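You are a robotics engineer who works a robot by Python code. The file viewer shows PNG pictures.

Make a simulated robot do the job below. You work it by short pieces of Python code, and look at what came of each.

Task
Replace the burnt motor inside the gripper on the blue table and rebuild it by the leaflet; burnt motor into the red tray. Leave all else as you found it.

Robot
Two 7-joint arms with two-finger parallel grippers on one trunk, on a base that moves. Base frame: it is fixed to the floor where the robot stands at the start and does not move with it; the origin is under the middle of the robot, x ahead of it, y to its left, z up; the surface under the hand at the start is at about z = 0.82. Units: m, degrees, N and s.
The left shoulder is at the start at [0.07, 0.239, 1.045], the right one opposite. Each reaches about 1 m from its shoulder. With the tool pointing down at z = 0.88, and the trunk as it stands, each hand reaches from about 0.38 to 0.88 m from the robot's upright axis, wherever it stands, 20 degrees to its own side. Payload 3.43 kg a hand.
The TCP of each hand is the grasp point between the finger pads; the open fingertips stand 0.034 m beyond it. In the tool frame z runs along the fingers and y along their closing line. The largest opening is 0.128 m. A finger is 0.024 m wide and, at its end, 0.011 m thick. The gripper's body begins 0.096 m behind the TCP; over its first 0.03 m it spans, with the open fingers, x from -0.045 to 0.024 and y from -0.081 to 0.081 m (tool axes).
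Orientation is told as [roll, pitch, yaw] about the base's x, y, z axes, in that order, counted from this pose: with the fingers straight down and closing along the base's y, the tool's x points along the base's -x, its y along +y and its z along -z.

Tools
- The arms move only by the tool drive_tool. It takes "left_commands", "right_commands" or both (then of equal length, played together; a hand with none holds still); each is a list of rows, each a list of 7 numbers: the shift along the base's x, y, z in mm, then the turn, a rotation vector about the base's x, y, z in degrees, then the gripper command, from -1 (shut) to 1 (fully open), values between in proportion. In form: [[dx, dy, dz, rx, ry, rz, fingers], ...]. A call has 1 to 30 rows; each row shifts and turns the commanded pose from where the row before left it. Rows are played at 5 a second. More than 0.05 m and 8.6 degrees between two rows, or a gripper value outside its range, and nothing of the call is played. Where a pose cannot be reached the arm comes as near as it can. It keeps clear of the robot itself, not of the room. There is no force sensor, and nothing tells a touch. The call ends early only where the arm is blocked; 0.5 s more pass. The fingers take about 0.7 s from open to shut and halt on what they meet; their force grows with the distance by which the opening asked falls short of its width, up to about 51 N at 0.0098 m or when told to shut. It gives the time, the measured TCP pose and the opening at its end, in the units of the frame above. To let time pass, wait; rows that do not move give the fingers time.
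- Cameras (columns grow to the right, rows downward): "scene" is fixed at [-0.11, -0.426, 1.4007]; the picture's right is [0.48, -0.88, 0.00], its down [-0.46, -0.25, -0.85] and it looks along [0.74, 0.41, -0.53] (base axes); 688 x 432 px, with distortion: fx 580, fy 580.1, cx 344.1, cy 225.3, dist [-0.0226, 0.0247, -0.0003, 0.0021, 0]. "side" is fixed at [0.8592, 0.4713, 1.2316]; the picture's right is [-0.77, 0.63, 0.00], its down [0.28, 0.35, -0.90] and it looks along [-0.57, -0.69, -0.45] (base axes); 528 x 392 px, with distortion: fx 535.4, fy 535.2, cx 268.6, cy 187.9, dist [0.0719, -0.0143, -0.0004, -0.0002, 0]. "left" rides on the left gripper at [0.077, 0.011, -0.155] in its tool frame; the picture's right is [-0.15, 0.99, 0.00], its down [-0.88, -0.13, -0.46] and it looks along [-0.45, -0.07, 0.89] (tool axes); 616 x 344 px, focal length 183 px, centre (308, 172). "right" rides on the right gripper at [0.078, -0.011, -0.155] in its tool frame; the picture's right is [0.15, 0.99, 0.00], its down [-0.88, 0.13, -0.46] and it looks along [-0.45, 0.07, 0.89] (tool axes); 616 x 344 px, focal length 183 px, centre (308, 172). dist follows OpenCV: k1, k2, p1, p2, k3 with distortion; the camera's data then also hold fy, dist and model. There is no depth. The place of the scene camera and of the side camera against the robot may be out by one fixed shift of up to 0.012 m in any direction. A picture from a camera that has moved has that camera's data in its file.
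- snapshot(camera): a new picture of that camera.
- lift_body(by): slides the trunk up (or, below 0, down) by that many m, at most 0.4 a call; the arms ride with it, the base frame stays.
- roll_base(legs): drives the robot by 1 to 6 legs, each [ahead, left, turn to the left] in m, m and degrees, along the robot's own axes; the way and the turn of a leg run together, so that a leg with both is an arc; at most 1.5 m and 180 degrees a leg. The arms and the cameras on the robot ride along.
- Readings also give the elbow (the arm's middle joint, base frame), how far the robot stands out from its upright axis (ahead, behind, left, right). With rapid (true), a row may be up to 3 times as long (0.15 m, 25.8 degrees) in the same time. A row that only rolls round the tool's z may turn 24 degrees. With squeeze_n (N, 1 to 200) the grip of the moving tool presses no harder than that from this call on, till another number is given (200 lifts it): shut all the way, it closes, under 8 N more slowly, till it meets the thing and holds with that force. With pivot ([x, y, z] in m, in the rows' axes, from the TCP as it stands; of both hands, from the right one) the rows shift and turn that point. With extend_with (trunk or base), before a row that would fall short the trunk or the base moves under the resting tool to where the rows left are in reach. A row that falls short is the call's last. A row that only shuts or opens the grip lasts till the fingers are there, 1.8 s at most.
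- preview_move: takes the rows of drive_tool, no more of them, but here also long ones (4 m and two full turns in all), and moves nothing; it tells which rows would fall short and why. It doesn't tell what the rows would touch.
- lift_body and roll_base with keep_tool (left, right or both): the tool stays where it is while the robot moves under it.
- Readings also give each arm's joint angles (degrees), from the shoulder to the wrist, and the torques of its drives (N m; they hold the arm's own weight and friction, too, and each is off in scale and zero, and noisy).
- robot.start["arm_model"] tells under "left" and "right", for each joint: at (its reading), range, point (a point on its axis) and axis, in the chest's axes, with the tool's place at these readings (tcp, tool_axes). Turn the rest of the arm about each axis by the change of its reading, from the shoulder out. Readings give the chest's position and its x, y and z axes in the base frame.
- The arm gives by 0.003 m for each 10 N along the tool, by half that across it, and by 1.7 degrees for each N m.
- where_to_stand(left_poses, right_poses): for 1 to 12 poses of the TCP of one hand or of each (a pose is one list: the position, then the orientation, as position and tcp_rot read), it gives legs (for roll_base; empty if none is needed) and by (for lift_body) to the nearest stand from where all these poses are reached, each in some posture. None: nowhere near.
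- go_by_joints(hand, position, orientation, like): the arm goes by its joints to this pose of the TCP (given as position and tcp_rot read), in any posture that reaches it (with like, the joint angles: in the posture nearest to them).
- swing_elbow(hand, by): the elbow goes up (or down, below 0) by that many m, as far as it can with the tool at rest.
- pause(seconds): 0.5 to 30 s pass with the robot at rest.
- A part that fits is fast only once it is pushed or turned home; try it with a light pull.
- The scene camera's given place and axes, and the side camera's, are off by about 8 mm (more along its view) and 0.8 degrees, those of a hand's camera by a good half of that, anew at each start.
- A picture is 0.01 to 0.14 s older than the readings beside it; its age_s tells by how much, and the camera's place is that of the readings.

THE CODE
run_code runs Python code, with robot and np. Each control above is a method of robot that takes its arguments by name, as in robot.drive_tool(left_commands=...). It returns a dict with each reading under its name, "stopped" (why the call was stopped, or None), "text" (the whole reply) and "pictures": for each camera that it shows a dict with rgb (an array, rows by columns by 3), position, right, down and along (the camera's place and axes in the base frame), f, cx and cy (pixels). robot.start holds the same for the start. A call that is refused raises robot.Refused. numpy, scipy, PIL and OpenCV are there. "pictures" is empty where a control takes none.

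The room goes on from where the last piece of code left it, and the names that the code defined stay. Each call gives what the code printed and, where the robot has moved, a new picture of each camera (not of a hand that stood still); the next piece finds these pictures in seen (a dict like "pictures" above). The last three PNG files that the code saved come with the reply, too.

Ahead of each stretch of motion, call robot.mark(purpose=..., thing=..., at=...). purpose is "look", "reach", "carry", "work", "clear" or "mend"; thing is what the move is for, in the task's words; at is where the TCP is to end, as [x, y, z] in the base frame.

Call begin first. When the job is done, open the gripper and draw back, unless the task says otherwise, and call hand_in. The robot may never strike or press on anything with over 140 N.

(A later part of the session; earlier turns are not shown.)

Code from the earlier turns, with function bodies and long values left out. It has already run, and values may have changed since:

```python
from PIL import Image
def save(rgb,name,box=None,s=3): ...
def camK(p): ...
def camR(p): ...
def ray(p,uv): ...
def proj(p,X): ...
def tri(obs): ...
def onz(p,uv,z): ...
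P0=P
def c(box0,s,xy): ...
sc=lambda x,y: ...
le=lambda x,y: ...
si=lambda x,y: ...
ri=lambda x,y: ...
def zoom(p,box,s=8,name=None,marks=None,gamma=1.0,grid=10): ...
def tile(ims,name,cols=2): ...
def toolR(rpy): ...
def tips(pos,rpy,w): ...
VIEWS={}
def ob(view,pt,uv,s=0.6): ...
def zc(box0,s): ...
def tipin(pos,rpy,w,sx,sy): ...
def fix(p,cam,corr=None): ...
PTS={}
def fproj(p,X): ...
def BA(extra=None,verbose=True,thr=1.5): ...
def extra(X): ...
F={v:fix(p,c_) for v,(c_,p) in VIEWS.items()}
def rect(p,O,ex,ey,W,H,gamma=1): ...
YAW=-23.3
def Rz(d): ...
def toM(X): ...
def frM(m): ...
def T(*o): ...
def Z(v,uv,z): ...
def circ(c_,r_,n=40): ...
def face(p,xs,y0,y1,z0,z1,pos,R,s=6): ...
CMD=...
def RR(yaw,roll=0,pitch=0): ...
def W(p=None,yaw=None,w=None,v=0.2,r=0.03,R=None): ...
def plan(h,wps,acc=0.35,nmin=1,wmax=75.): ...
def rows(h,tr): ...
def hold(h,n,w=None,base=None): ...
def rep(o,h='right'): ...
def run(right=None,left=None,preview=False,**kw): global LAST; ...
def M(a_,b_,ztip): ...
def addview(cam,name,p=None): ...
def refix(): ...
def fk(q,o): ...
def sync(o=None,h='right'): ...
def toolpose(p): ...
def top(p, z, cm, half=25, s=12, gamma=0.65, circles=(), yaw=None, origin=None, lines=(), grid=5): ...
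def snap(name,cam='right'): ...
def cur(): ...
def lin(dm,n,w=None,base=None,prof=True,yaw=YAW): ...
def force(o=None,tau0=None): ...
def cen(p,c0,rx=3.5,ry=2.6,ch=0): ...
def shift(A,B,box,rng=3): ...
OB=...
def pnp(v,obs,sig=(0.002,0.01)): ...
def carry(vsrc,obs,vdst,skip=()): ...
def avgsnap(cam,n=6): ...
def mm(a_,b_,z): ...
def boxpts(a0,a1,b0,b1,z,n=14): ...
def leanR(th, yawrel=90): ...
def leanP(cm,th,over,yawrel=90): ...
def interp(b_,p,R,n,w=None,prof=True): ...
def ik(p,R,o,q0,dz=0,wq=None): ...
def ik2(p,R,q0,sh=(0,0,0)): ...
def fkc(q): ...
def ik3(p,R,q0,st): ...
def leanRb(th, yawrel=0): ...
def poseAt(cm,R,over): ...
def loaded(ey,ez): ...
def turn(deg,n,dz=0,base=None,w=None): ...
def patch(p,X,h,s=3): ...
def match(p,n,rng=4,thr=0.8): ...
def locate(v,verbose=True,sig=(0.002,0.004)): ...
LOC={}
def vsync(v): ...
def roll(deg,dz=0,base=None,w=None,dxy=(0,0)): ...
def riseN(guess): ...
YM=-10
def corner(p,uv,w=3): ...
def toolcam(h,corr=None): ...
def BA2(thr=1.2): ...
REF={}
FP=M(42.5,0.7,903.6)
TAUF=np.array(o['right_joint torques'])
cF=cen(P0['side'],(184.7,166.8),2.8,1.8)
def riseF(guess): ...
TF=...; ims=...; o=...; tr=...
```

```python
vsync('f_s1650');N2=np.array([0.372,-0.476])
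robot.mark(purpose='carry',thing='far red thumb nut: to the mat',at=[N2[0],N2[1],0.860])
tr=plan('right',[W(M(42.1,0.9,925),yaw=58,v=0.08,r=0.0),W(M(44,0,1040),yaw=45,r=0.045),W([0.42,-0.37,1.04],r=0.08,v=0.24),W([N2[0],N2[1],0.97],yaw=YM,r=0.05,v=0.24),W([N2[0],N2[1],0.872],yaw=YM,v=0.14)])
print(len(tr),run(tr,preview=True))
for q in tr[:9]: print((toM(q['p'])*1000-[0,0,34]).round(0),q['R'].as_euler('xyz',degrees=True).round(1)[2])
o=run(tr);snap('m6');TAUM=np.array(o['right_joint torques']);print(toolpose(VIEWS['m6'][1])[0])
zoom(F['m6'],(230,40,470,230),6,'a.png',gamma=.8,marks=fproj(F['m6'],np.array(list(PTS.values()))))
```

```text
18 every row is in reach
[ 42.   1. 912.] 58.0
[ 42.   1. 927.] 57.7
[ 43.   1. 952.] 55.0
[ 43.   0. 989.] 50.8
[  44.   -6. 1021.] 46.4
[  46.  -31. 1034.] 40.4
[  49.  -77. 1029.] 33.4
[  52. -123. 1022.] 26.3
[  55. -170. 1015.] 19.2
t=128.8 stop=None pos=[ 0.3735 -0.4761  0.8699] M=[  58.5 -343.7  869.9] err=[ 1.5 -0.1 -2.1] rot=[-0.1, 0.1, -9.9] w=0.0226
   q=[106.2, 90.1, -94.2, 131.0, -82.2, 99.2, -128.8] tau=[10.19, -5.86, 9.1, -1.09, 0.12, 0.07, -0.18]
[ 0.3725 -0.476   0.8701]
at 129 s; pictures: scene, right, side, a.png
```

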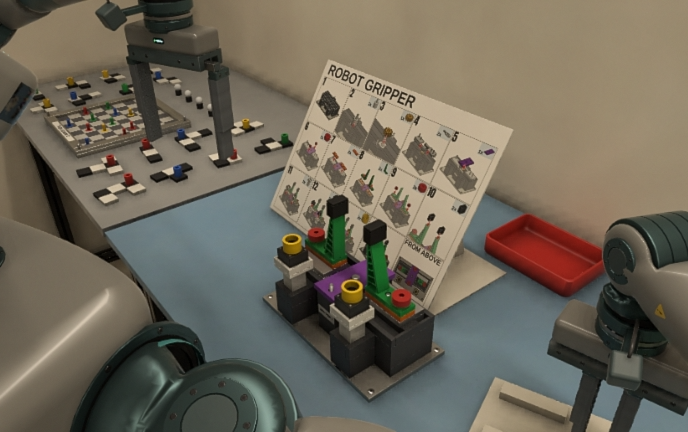

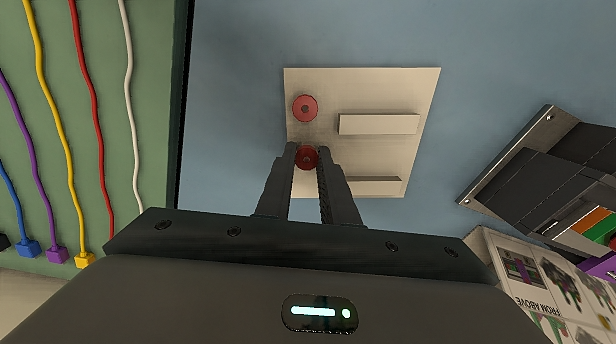

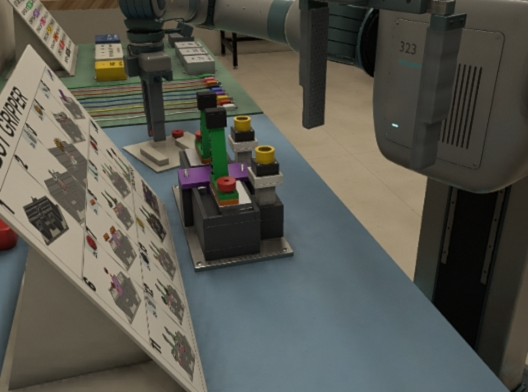

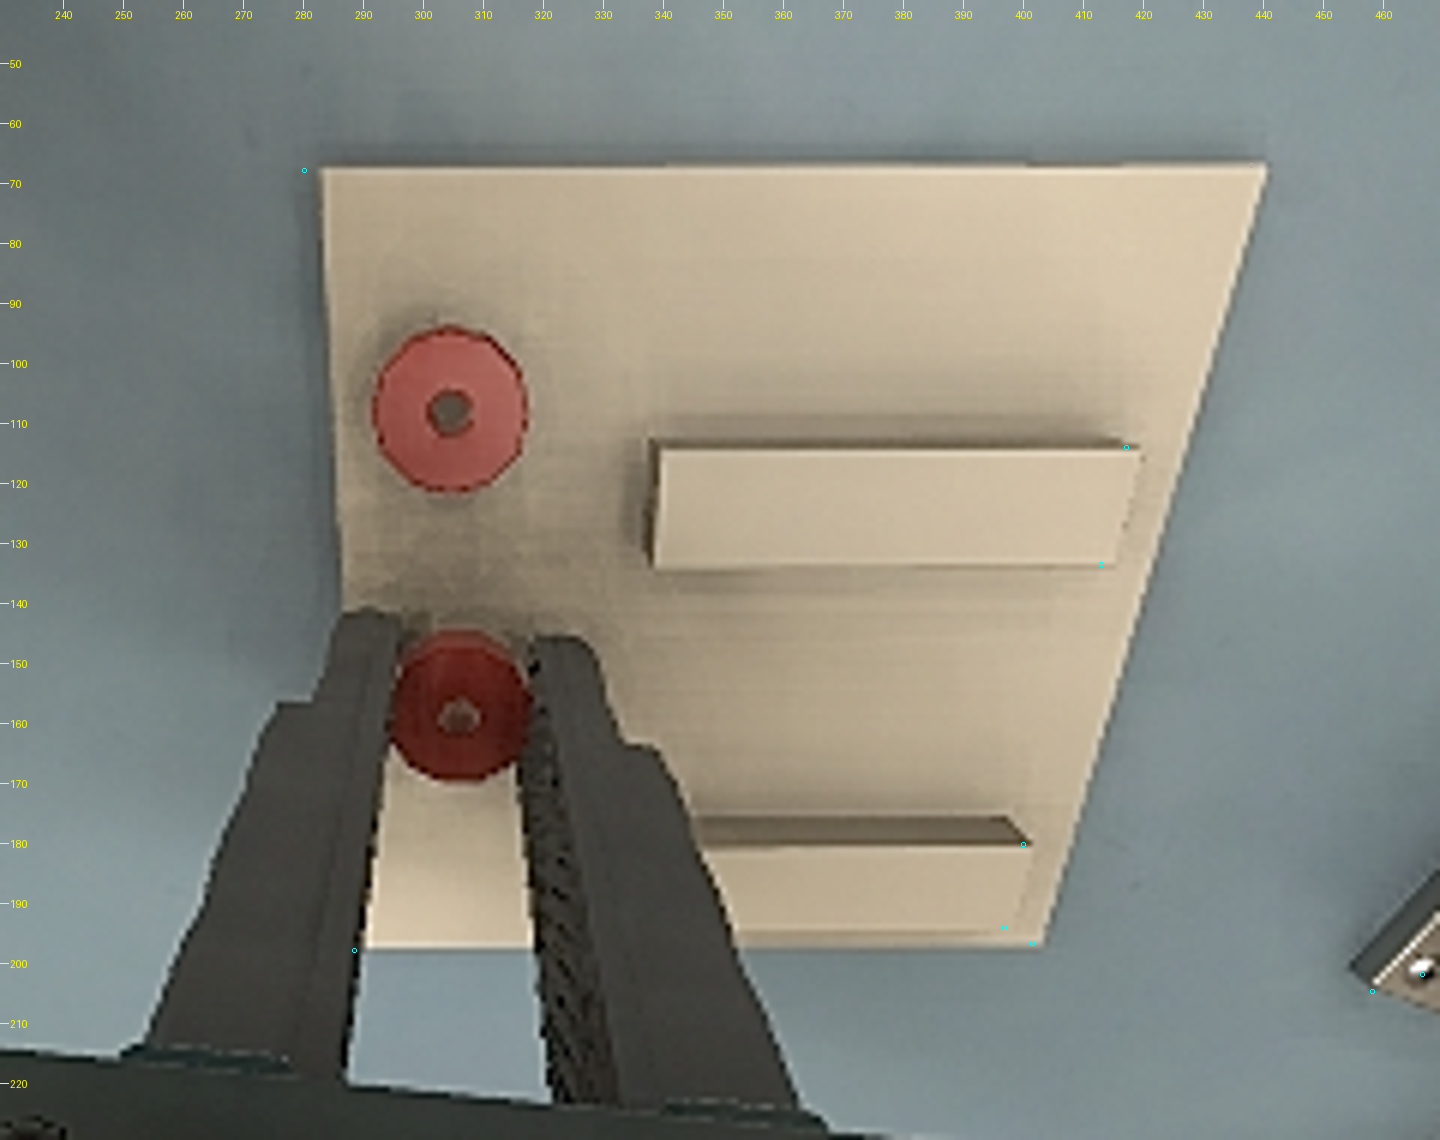

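```python
CMD['right']['p']=toolpose(VIEWS['m6'][1])[0]
o=run(lin([0,0,-10.6],3));print(force(tau0=TAUM));snap('m7');print(toolpose(VIEWS['m7'][1])[0])
robot.mark(purpose='clear',thing='far red thumb nut: let go on the mat',at=[N2[0],N2[1],0.92])
o=run(hold('right',1,w=0.036));snap('m8')
CMD['right']['p']=(CMD['right']['p']+toolpose(VIEWS['m8'][1])[0])/2
robot.mark(purpose='reach',thing='purple bridge',at=M(0.6,0.7,896).tolist())
YB=YAW-90
tr=plan('right',[W([N2[0],N2[1],0.90],yaw=YM,w=0.04,r=0.0,v=0.2),W([N2[0]+0.005,N2[1]+0.01,1.0],r=0.06,v=0.24,w=0.06),W(M(0.6,-130,1045),r=0.06,v=0.24,w=0.10),W(M(0.6,0.7,1042),yaw=YB,w=0.122,r=0.028,v=0.24),W(M(0.6,0.7,915),yaw=YB,v=0.14)])
print(len(tr),run(tr,preview=True))
for q in tr: print((toM(q['p'])*1000-[0,0,34]).round(0),q['R'].as_euler('xyz',degrees=True).round(1)[2],round(q['w'],3))
tile([zoom(F[v],(280,90,350,180),8,gamma=.7,grid=5) for v in('m7','m8')],'a.png')
```

```text
t=129.7 stop=None pos=[ 0.3716 -0.4765  0.8613] M=[  56.9 -344.8  861.3] err=[-0.9 -0.5  1.8] rot=[-0.1, 0.2, -9.9] w=0.0226
   q=[105.1, 90.5, -94.8, 131.1, -83.3, 98.0, -129.2] tau=[9.15, -4.7, 8.63, -0.92, -0.07, -0.1, -0.2]
[ 0.9 -0.  -3.4]
[ 0.3732 -0.4766  0.8619]
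t=130.3 stop=None pos=[ 0.3712 -0.4769  0.8609] M=[  56.7 -345.3  860.9] err=[-1.3 -0.9  1.4] rot=[-0.1, 0.2, -9.9] w=0.0355
   q=[105.1, 90.7, -94.8, 131.1, -83.3, 98.0, -129.3] tau=[9.04, -4.6, 8.89, -1.26, 0.03, -0.01, -0.24]
21 every row is in reach
[  58. -345.  834.] -10.0 0.037
[  57. -344.  854.] -10.0 0.039
[  57. -342.  886.] -14.6 0.044
[  57. -338.  922.] -22.7 0.051
[  55. -327.  952.] -30.7 0.058
[  50. -307.  973.] -38.7 0.065
[  42. -277.  988.] -46.8 0.071
[  33. -245. 1000.] -54.8 0.077
[  24. -213. 1013.] -62.8 0.084
[  15. -181. 1025.] -70.9 0.09
[   8. -149. 1035.] -78.9 0.096
[   3. -115. 1041.] -86.9 0.102
[   1.  -80. 1044.] -95.0 0.108
[   1.  -45. 1043.] -103.0 0.114
[   1.  -12. 1040.] -110.9 0.12
[   1.   -0. 1023.] -113.3 0.122
[  1.   1. 997.] -113.3 0.122
[  1.   1. 969.] -113.3 0.122
[  1.   1. 942.] -113.3 0.122
[  1.   1. 922.] -113.3 0.122
[  1.   1. 915.] -113.3 0.122
at 130 s; pictures: scene, right, side, a.png
```

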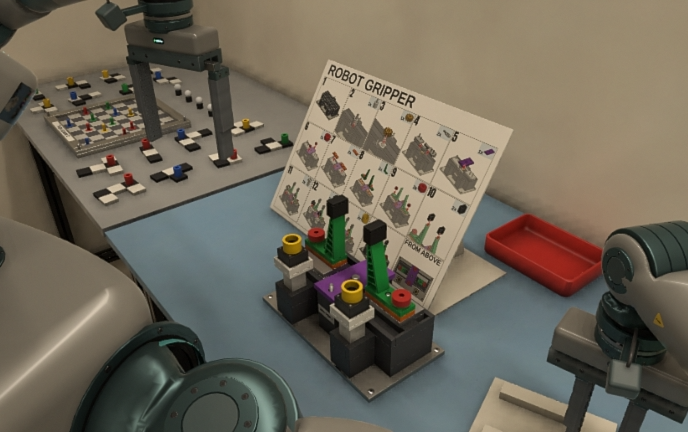

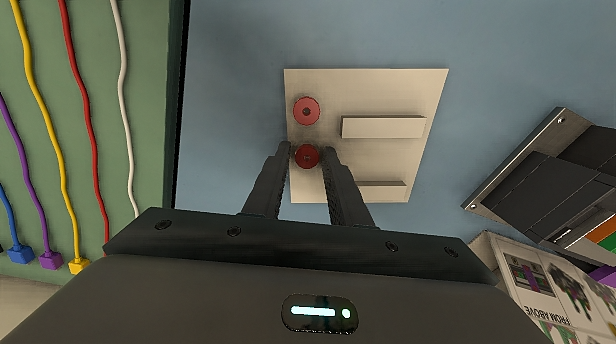

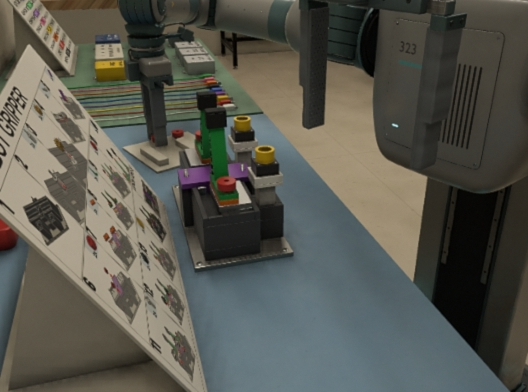

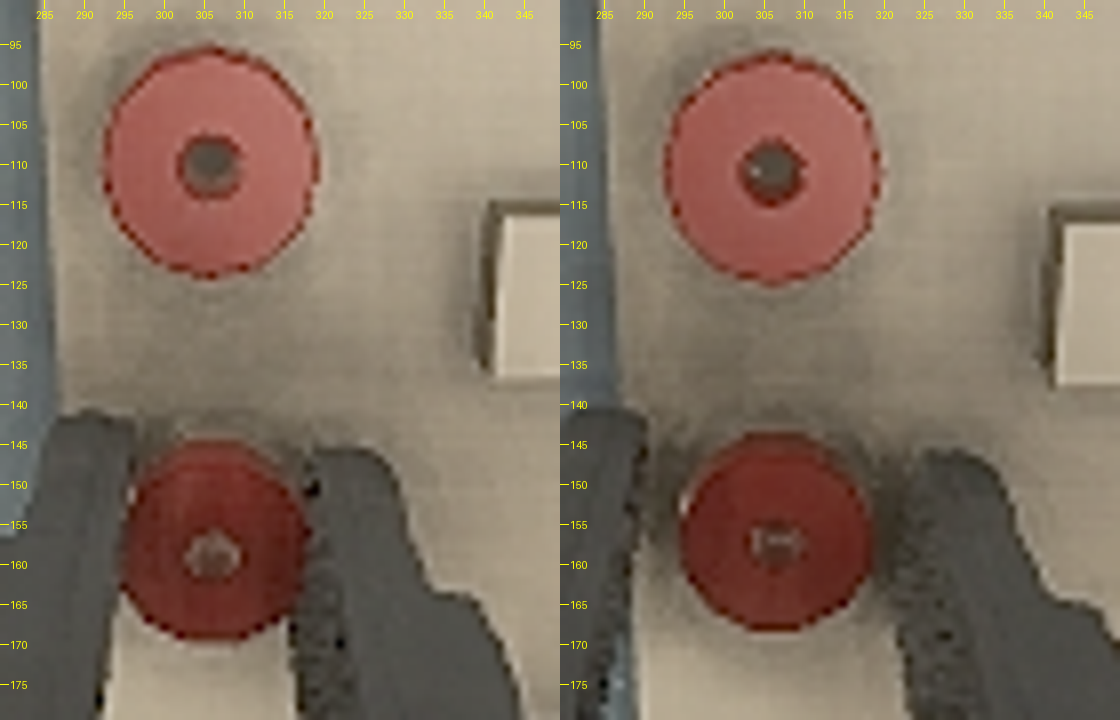

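```python
o=run(tr);snap('b1');locate('b1');TAUB=np.array(o['right_joint torques'])
q=LOC['b1'][0] if 'b1' in LOC else F['b1']
zoom(F['b1'],(200,20,430,230),6,'a.png',gamma=.7,marks=fproj(q,np.vstack([np.array(list(PTS.values())),boxpts(-51.4,52.6,-25.3,26.7,900.5)])))
tile([zoom(avgsnap('scene'),(285,235,415,335),7,gamma=.6),zoom(avgsnap('side'),(155,135,285,235),7,gamma=.6)],'b.png',1)
```

```text
t=135.9 stop=None pos=[ 0.4553 -0.1376  0.9481] M=[ -0.2  -0.4 948.1] err=[-1.2 -0.7 -0.9] rot=[-0.4, 0.1, -112.9] w=0.1218
   q=[121.4, 36.3, -103.8, 124.8, -66.1, 80.5, 16.3] tau=[22.15, -2.22, 8.39, -3.32, -0.07, -0.12, -0.18]
b1 tips [  0.5  -1.1 915.5] rpy [  -0.21    0.15 -112.9 ] rms 0.17 5 | minus cmd [-0.1 -1.8  0.5]
at 136 s; pictures: scene, right, side, a.png, b.png
```

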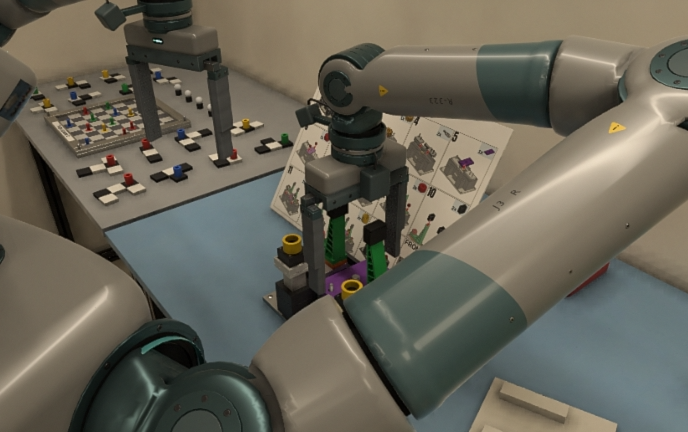

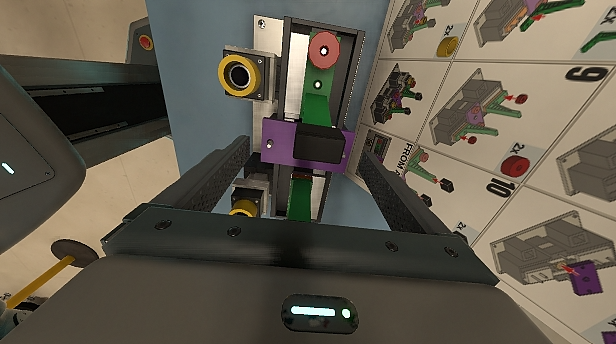

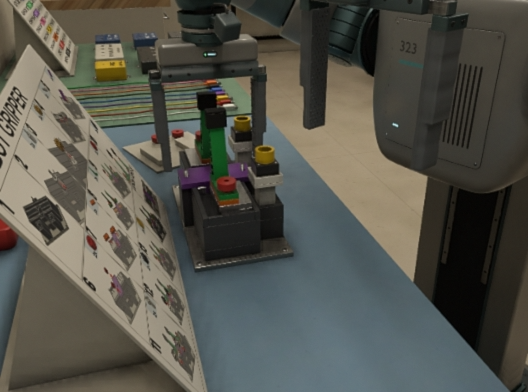

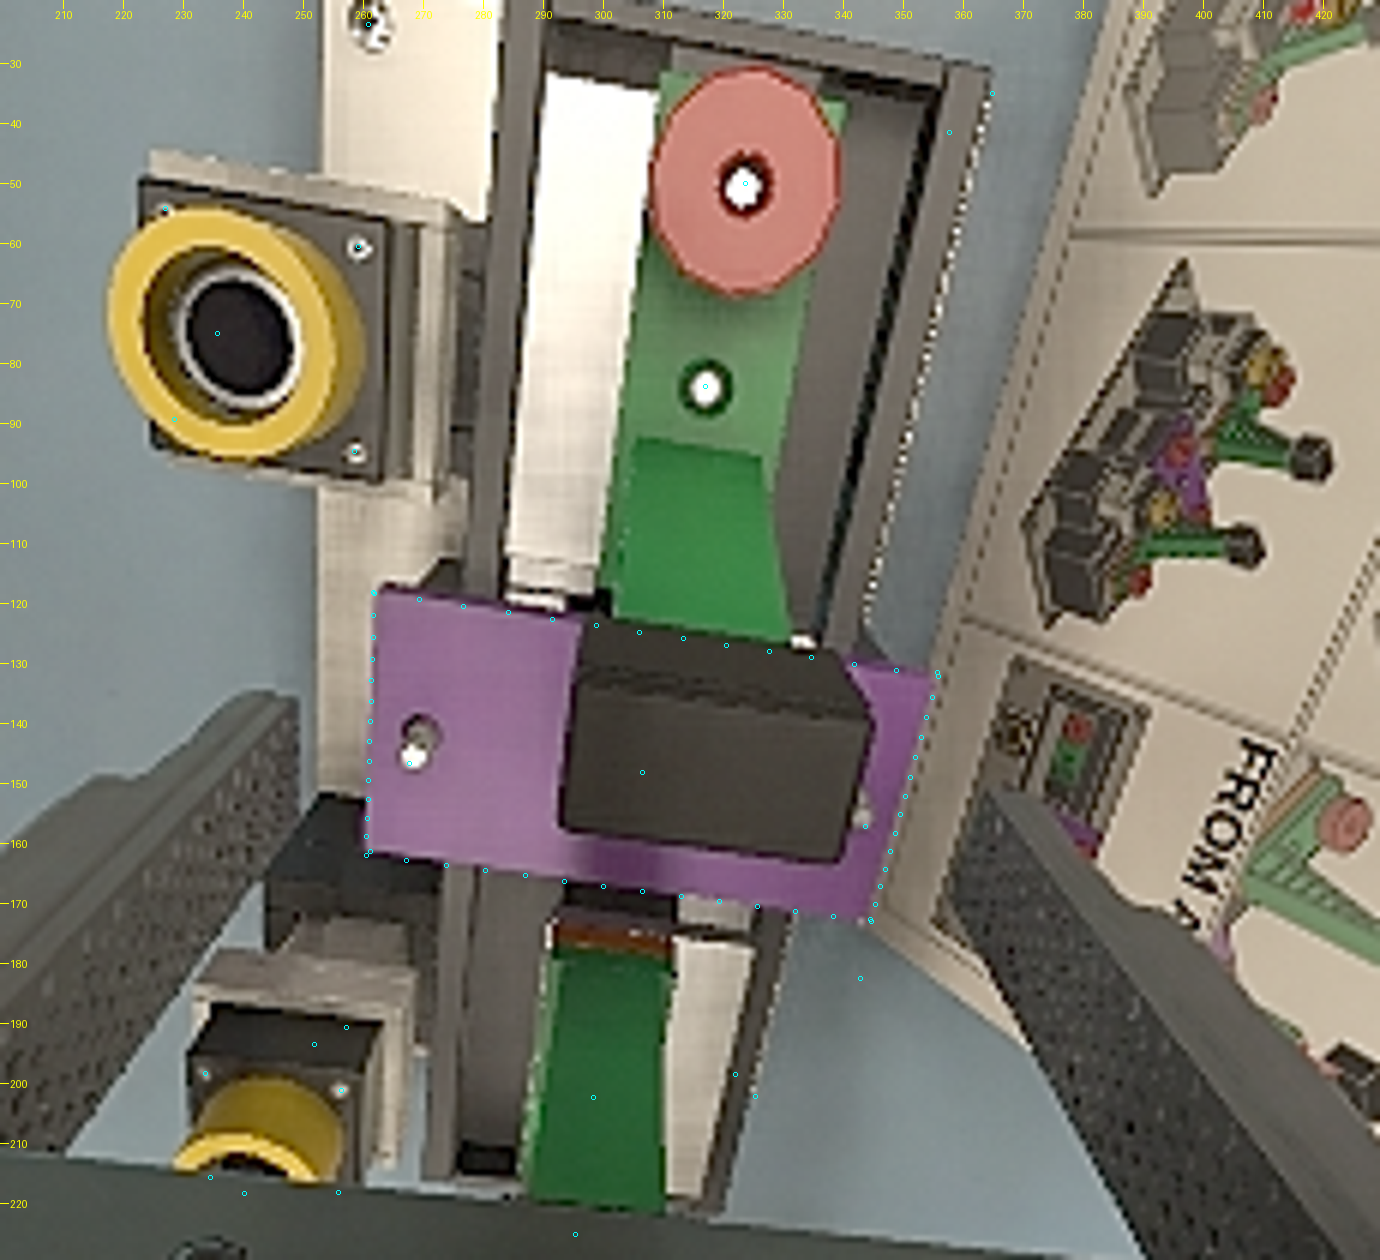

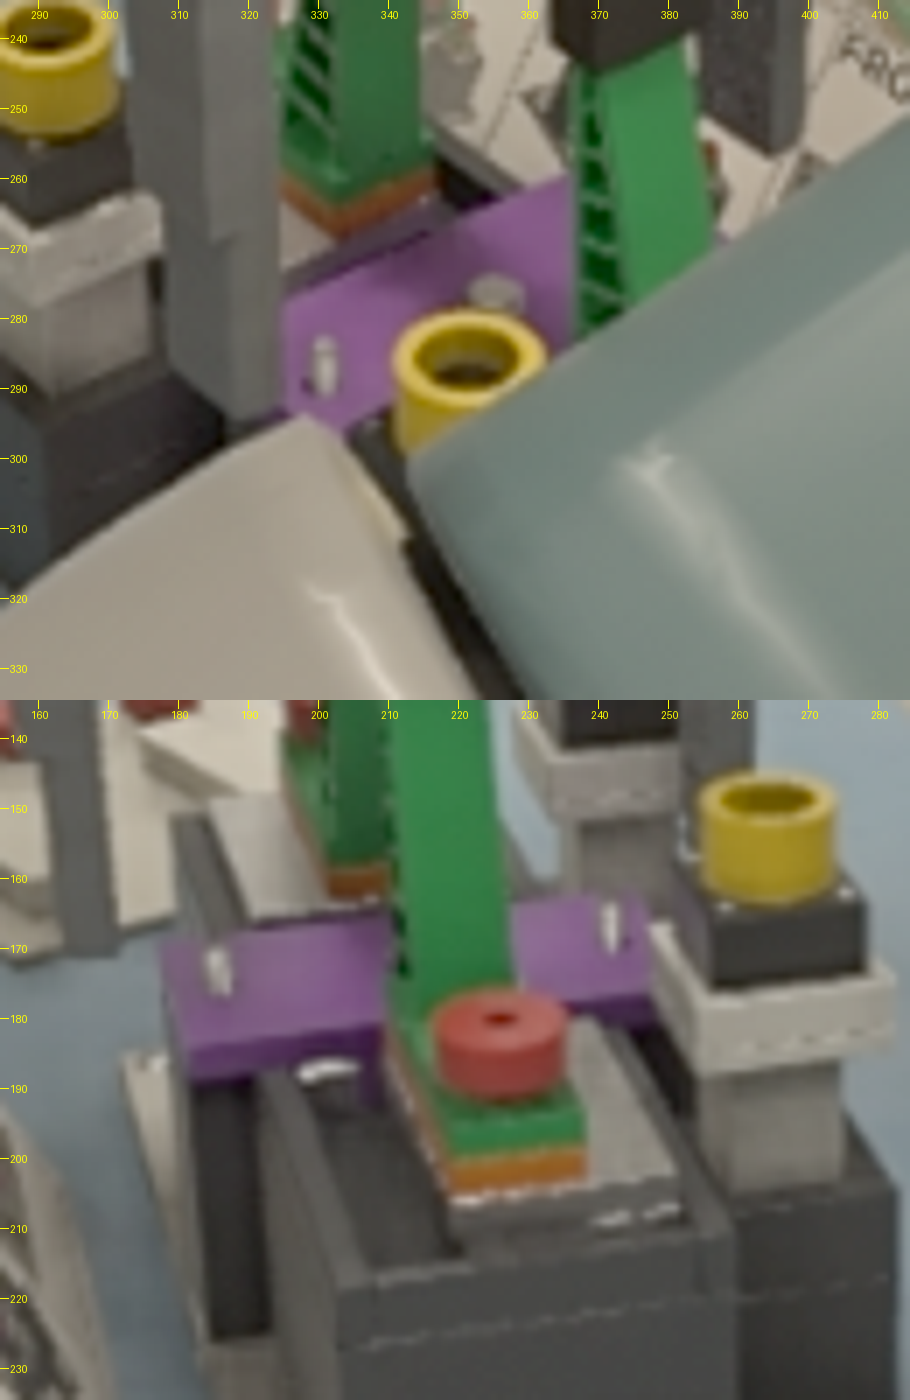

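```python
a=zc((200,20),6)
OB['b1']={n:a(*xy) for n,xy in dict(nutL=(745,184),pinL=(706,387),cL3=(358,247),cL2=(356,453),cL4=(165,208),yelL=(221,333),cR3=(205,1073),cR4=(341,1090),scNL=(372,24)).items()}
q,tp,e,rms=pnp('b1',OB['b1'],(0.002,0.004));LOC['b1']=(q,tp,e);REF['b1']=q;print((toM(tp)*1000-[0,0,34]).round(1),e,rms)
vsync('b1')
tr=interp(CMD['right'],M(0.6,0.7,895.0),RR(YB-0.4),4,w=0.116);tr+=hold('right',1,base=tr[-1]);tr+=hold('right',1,w=0.0,base=tr[-1])
o=run(tr);snap('b2');locate('b2');TAUB=np.array(o['right_joint torques'])
robot.mark(purpose='carry',thing='purple bridge: to the rails on the mat',at=[0.381,-0.402,0.87])
if not o['stopped'] and 0.098<o['right_gripper_width']<0.107:
    o=run(lin([0,0,7],3));snap('b3');locate('b3');print(force(tau0=TAUB))
    tile([zoom(F[v],(240,100,380,190),7,gamma=.7) for v in('b2','b3')]+[zoom(avgsnap('side'),(155,135,295,225),7,gamma=.6)],'a.png',1)
```

```text
[  0.5  -1.  915.5] [  -0.3065    0.1287 -112.8417] 0.15927646376911506
t=138.1 stop=None pos=[ 0.4566 -0.1351  0.9287] M=[ -0.    2.4 928.7] err=[ 0.1  1.8 -0.3] rot=[-0.2, -0.1, -113.5] w=0.1036
   q=[119.6, 35.6, -104.8, 125.7, -68.6, 79.1, 18.3] tau=[22.53, -2.9, 9.12, -2.68, 0.39, -0.3, -0.21]
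b2 tips [ -0.5   1.9 896. ] rpy [  -0.29   -0.14 -113.4 ] rms 0.25 8 | minus cmd [-1.1  1.2  1. ]
t=139.1 stop=None pos=[ 0.4566 -0.1343  0.9345] M=[ -0.4   3.1 934.5] err=[ 0.1  2.6 -1.5] rot=[-0.2, -0.2, -113.3] w=0.1036
   q=[119.9, 35.5, -104.3, 125.2, -67.8, 79.8, 17.8] tau=[24.16, -2.15, 10.07, -4.18, -0.01, -0.65, -0.13]
b3 tips [ -0.5   2.2 901. ] rpy [  -0.16   -0.09 -113.25] rms 0.28 10 | minus cmd [-1.1  1.5 -1. ]
[1.5 1.8 3.4]
at 139 s; pictures: scene, right, side, a.png
```

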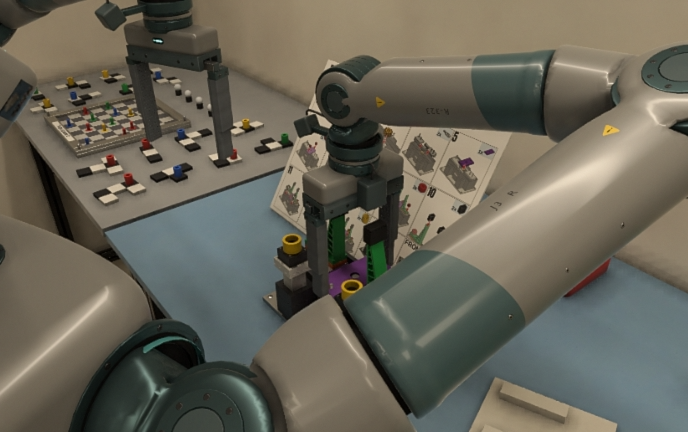

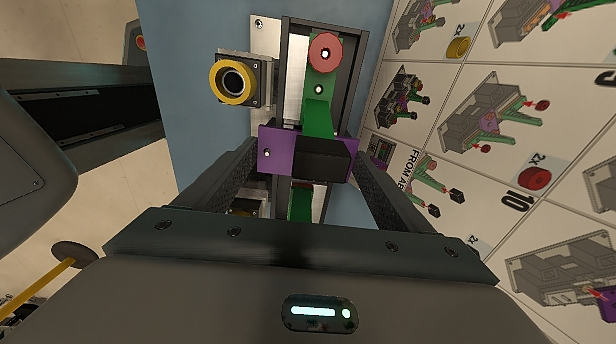

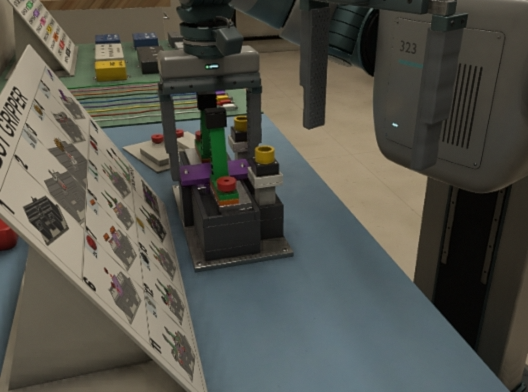

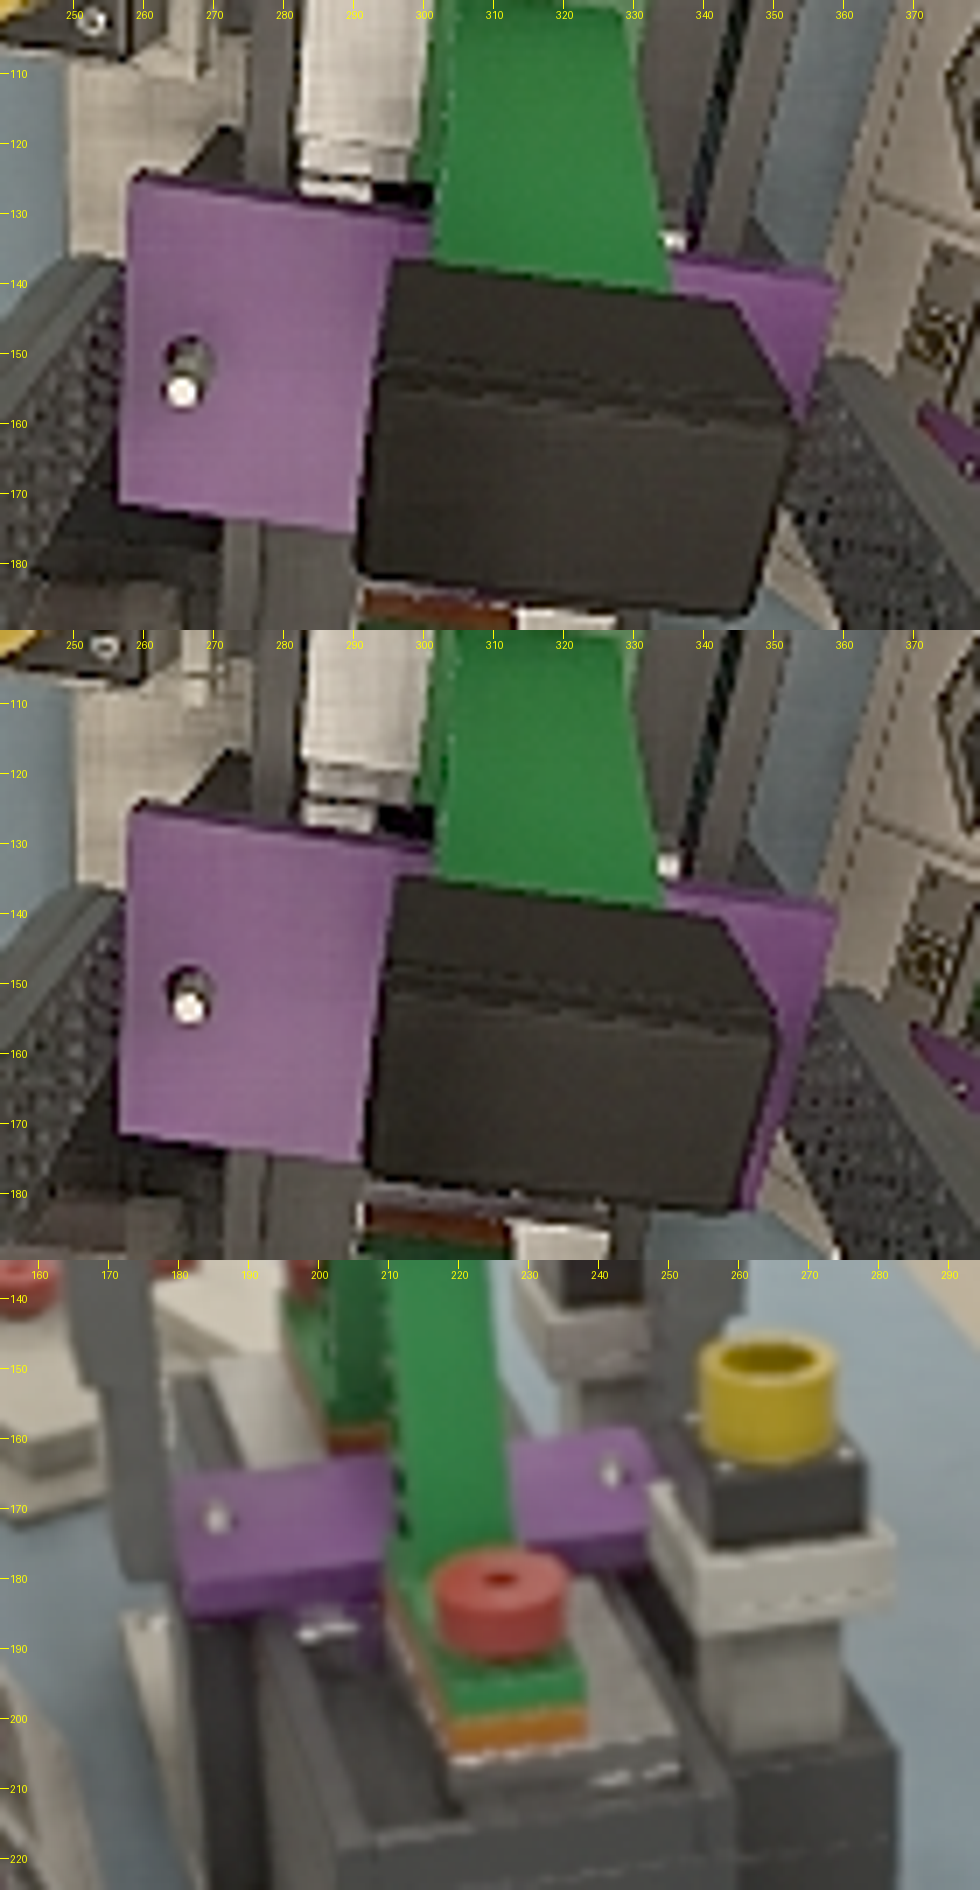

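```python
a=zc((230,40),6)
rc=[onz(F['m6'],a(*xy),0.836) for xy in((660,450),(1140,447),(1115,566),(655,568),(1033,846),(1010,930))];print(np.array(rc))
RC=np.array([(rc[1][0]+rc[2][0]+rc[4][0]+rc[5][0])/4,(rc[1][1]+rc[2][1]+rc[4][1]+rc[5][1])/4-0.040]);print(RC)
CMD['right']['p']=(LOC['b3'][1]+CMD['right']['p'])/2
m=cur();YR=-91.3
tr=plan('right',[W(M(m[0],m[1],925),R=CMD['right']['R'],v=0.06,r=0),W(M(m[0],m[1],1062),R=CMD['right']['R'],v=0.15,r=0.022),W(M(2,-130,1062),r=0.06,v=0.22),W([RC[0],RC[1],1.0],yaw=YR,r=0.06,v=0.22),W([RC[0],RC[1],0.890],yaw=YR,v=0.14)])
print(len(tr),run(tr,preview=True))
for q in tr[:14]: print((toM(q['p'])*1000-[0,0,34]).round(0),q['R'].as_euler('xyz',degrees=True).round(1)[2])
```

```text
[[ 0.3319 -0.4414  0.836 ]
 [ 0.3338 -0.3623  0.836 ]
 [ 0.3538 -0.3616  0.836 ]
 [ 0.3516 -0.4413  0.836 ]
 [ 0.4099 -0.3641  0.836 ]
 [ 0.4298 -0.3647  0.836 ]]
[ 0.3818 -0.4032]
20 every row is in reach
[  0.   1. 908.] -113.7
[  0.   1. 920.] -113.7
[  0.   1. 934.] -113.7
[  0.   1. 960.] -113.7
[  0.   1. 989.] -113.7
[   0.    1. 1018.] -113.7
[   0.    1. 1047.] -113.7
[   0.  -16. 1062.] -112.5
[   1.  -57. 1062.] -109.4
[   2.  -99. 1060.] -106.3
[   6. -139. 1050.] -103.2
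[  13. -176. 1031.] -100.0
[  22. -211. 1008.] -96.9
[  30. -244.  983.] -93.7
at 139 s; pictures: scene, side
```

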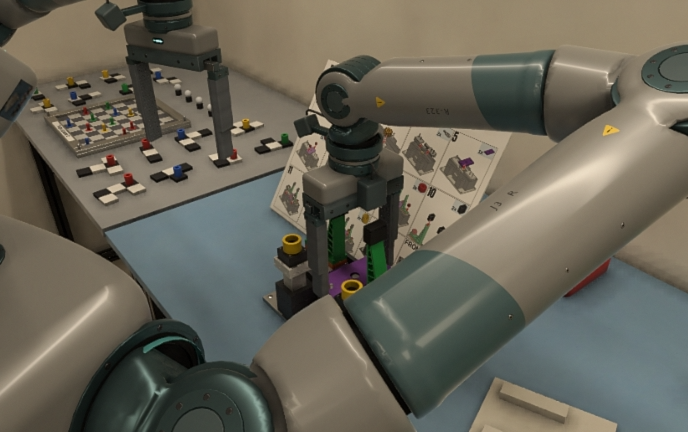

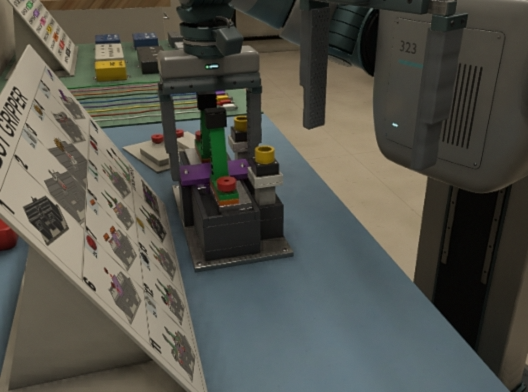

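```python
o=run(tr);snap('b4');TAUM=np.array(o['right_joint torques']);print(toolpose(VIEWS['b4'][1])[0])
zoom(F['b4'],(220,80,420,230),7,'a.png',gamma=.8)
SC2=avgsnap('scene',8);SD2=avgsnap('side',8)
tile([zoom(SC2,(305,245,405,315),12,gamma=.6,grid=5),zoom(SD2,(170,145,270,215),12,gamma=.6,grid=5)],'b.png',1)
L2=avgsnap('left',8);zoom(L2,(110,100,200,190),12,'c.png',gamma=.6,grid=5)
```

```text
t=144.0 stop=None pos=[ 0.3818 -0.4031  0.8896] M=[  37.3 -273.4  889.6] err=[-0.   0.1 -0.4] rot=[0.0, 0.0, -91.3] w=0.1036
   q=[114.8, 80.8, -101.4, 135.9, -77.9, 96.3, -33.5] tau=[13.05, -7.84, 8.81, -2.15, 0.06, -0.03, -0.23]
[ 0.3824 -0.4019  0.8896]
at 144 s; pictures: scene, right, side, a.png, b.png, c.png
```

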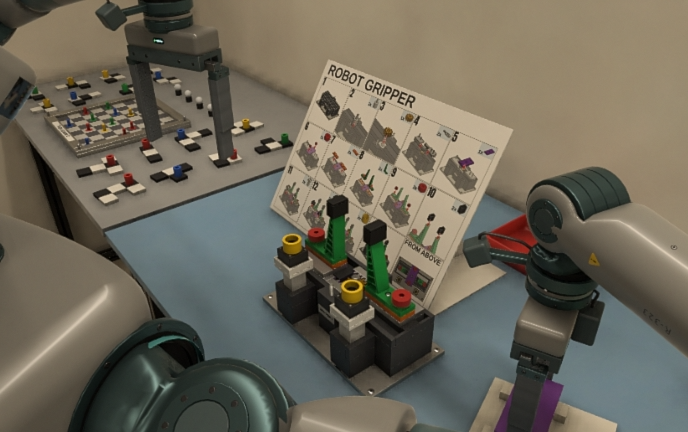

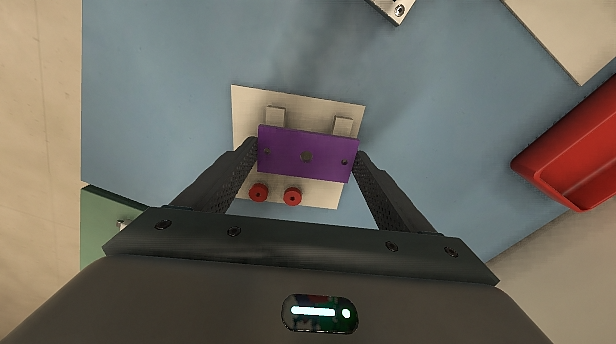

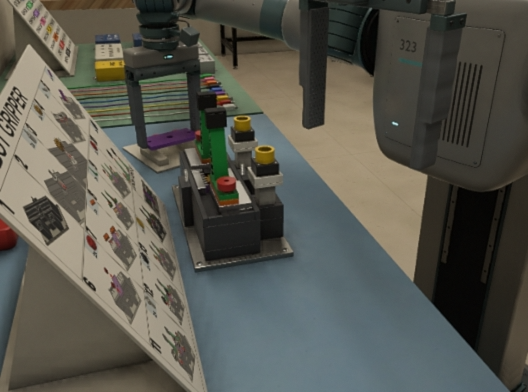

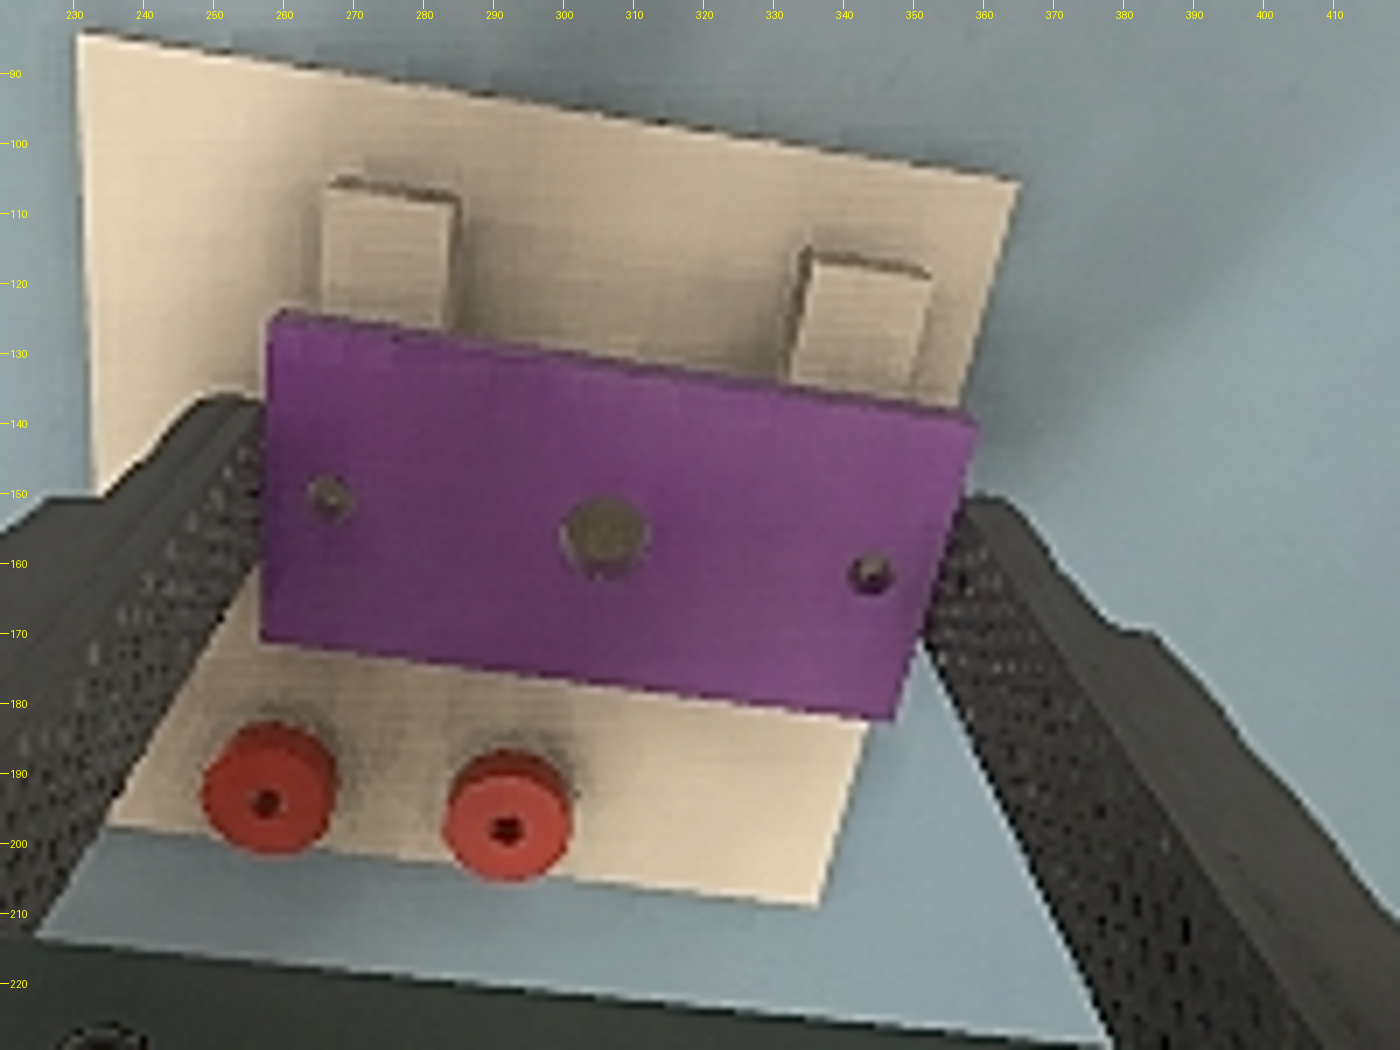

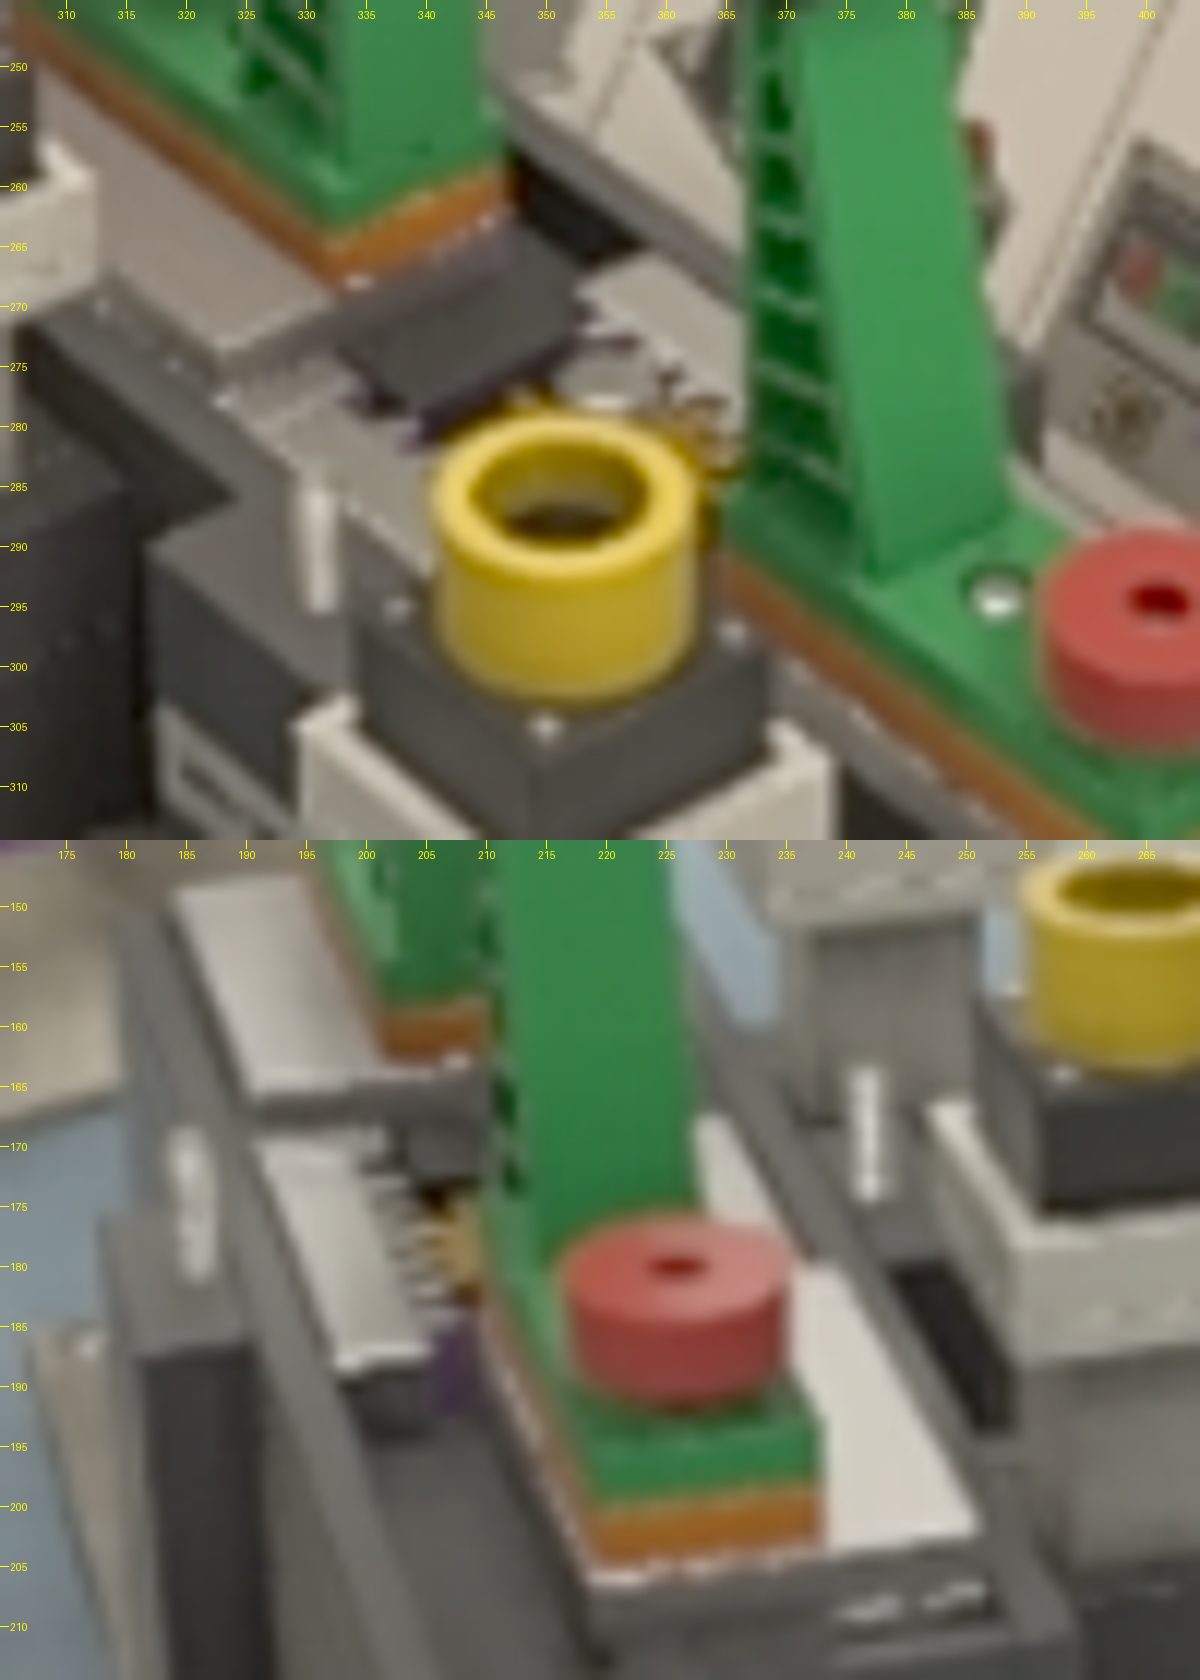

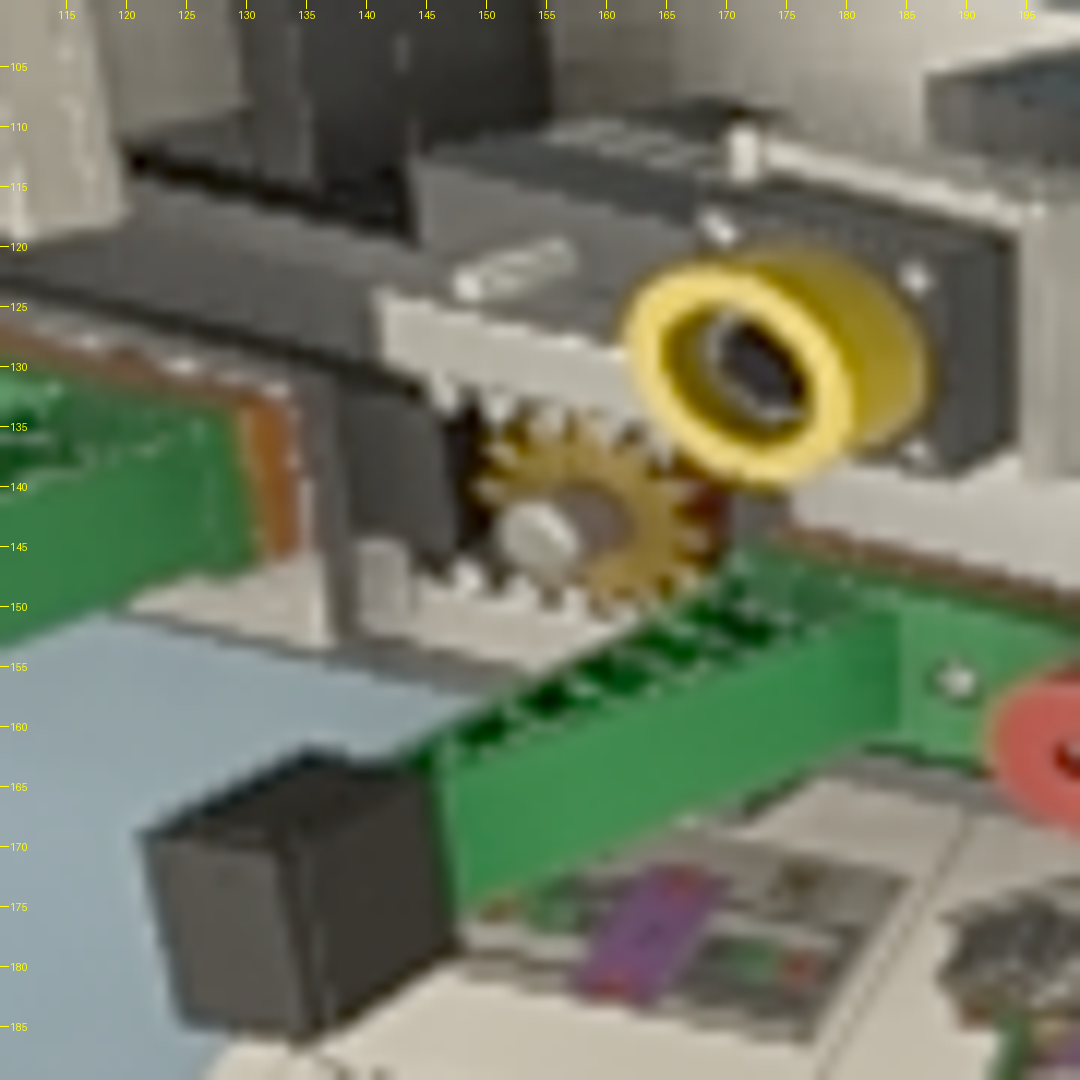

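```python
for nm,uv,z in(('foot corner',(582,85),.822),('foot2',(503,0),.822),('tray near rim',(511,165),.85),('tray rim2',(578,211),.85)): print(nm,onz(F['b4'],uv,z))
for uv in((485,240),(528,213),(610,255),(567,290)): print('tray',onz(SC2,uv,0.851).round(3))
print('foot',onz(SC2,(505,272),.822),onz(SC2,(437,307),.822))
Image.fromarray(np.array(top(F['g1'],823,(50,-330),(260,260),2,gamma=.8,grid=50))).save('a.png')
tile([top(L2,891,(0,0),40,9,gamma=.6),top(SC2,891,(0,0),40,9,gamma=.6)],'b.png')
```

```text
foot corner [ 0.675  -0.2998  0.822 ]
foot2 [ 0.5453 -0.2447  0.822 ]
tray near rim [ 0.6225 -0.3902  0.85  ]
tray rim2 [ 0.757  -0.4437  0.85  ]
tray [ 0.708 -0.252  0.851]
tray [ 0.829 -0.294  0.851]
tray [ 0.76  -0.443  0.851]
tray [ 0.635 -0.399  0.851]
foot [ 0.6753 -0.2987  0.822 ] [ 0.5411 -0.2323  0.822 ]
at 144 s; pictures: a.png, b.png
```

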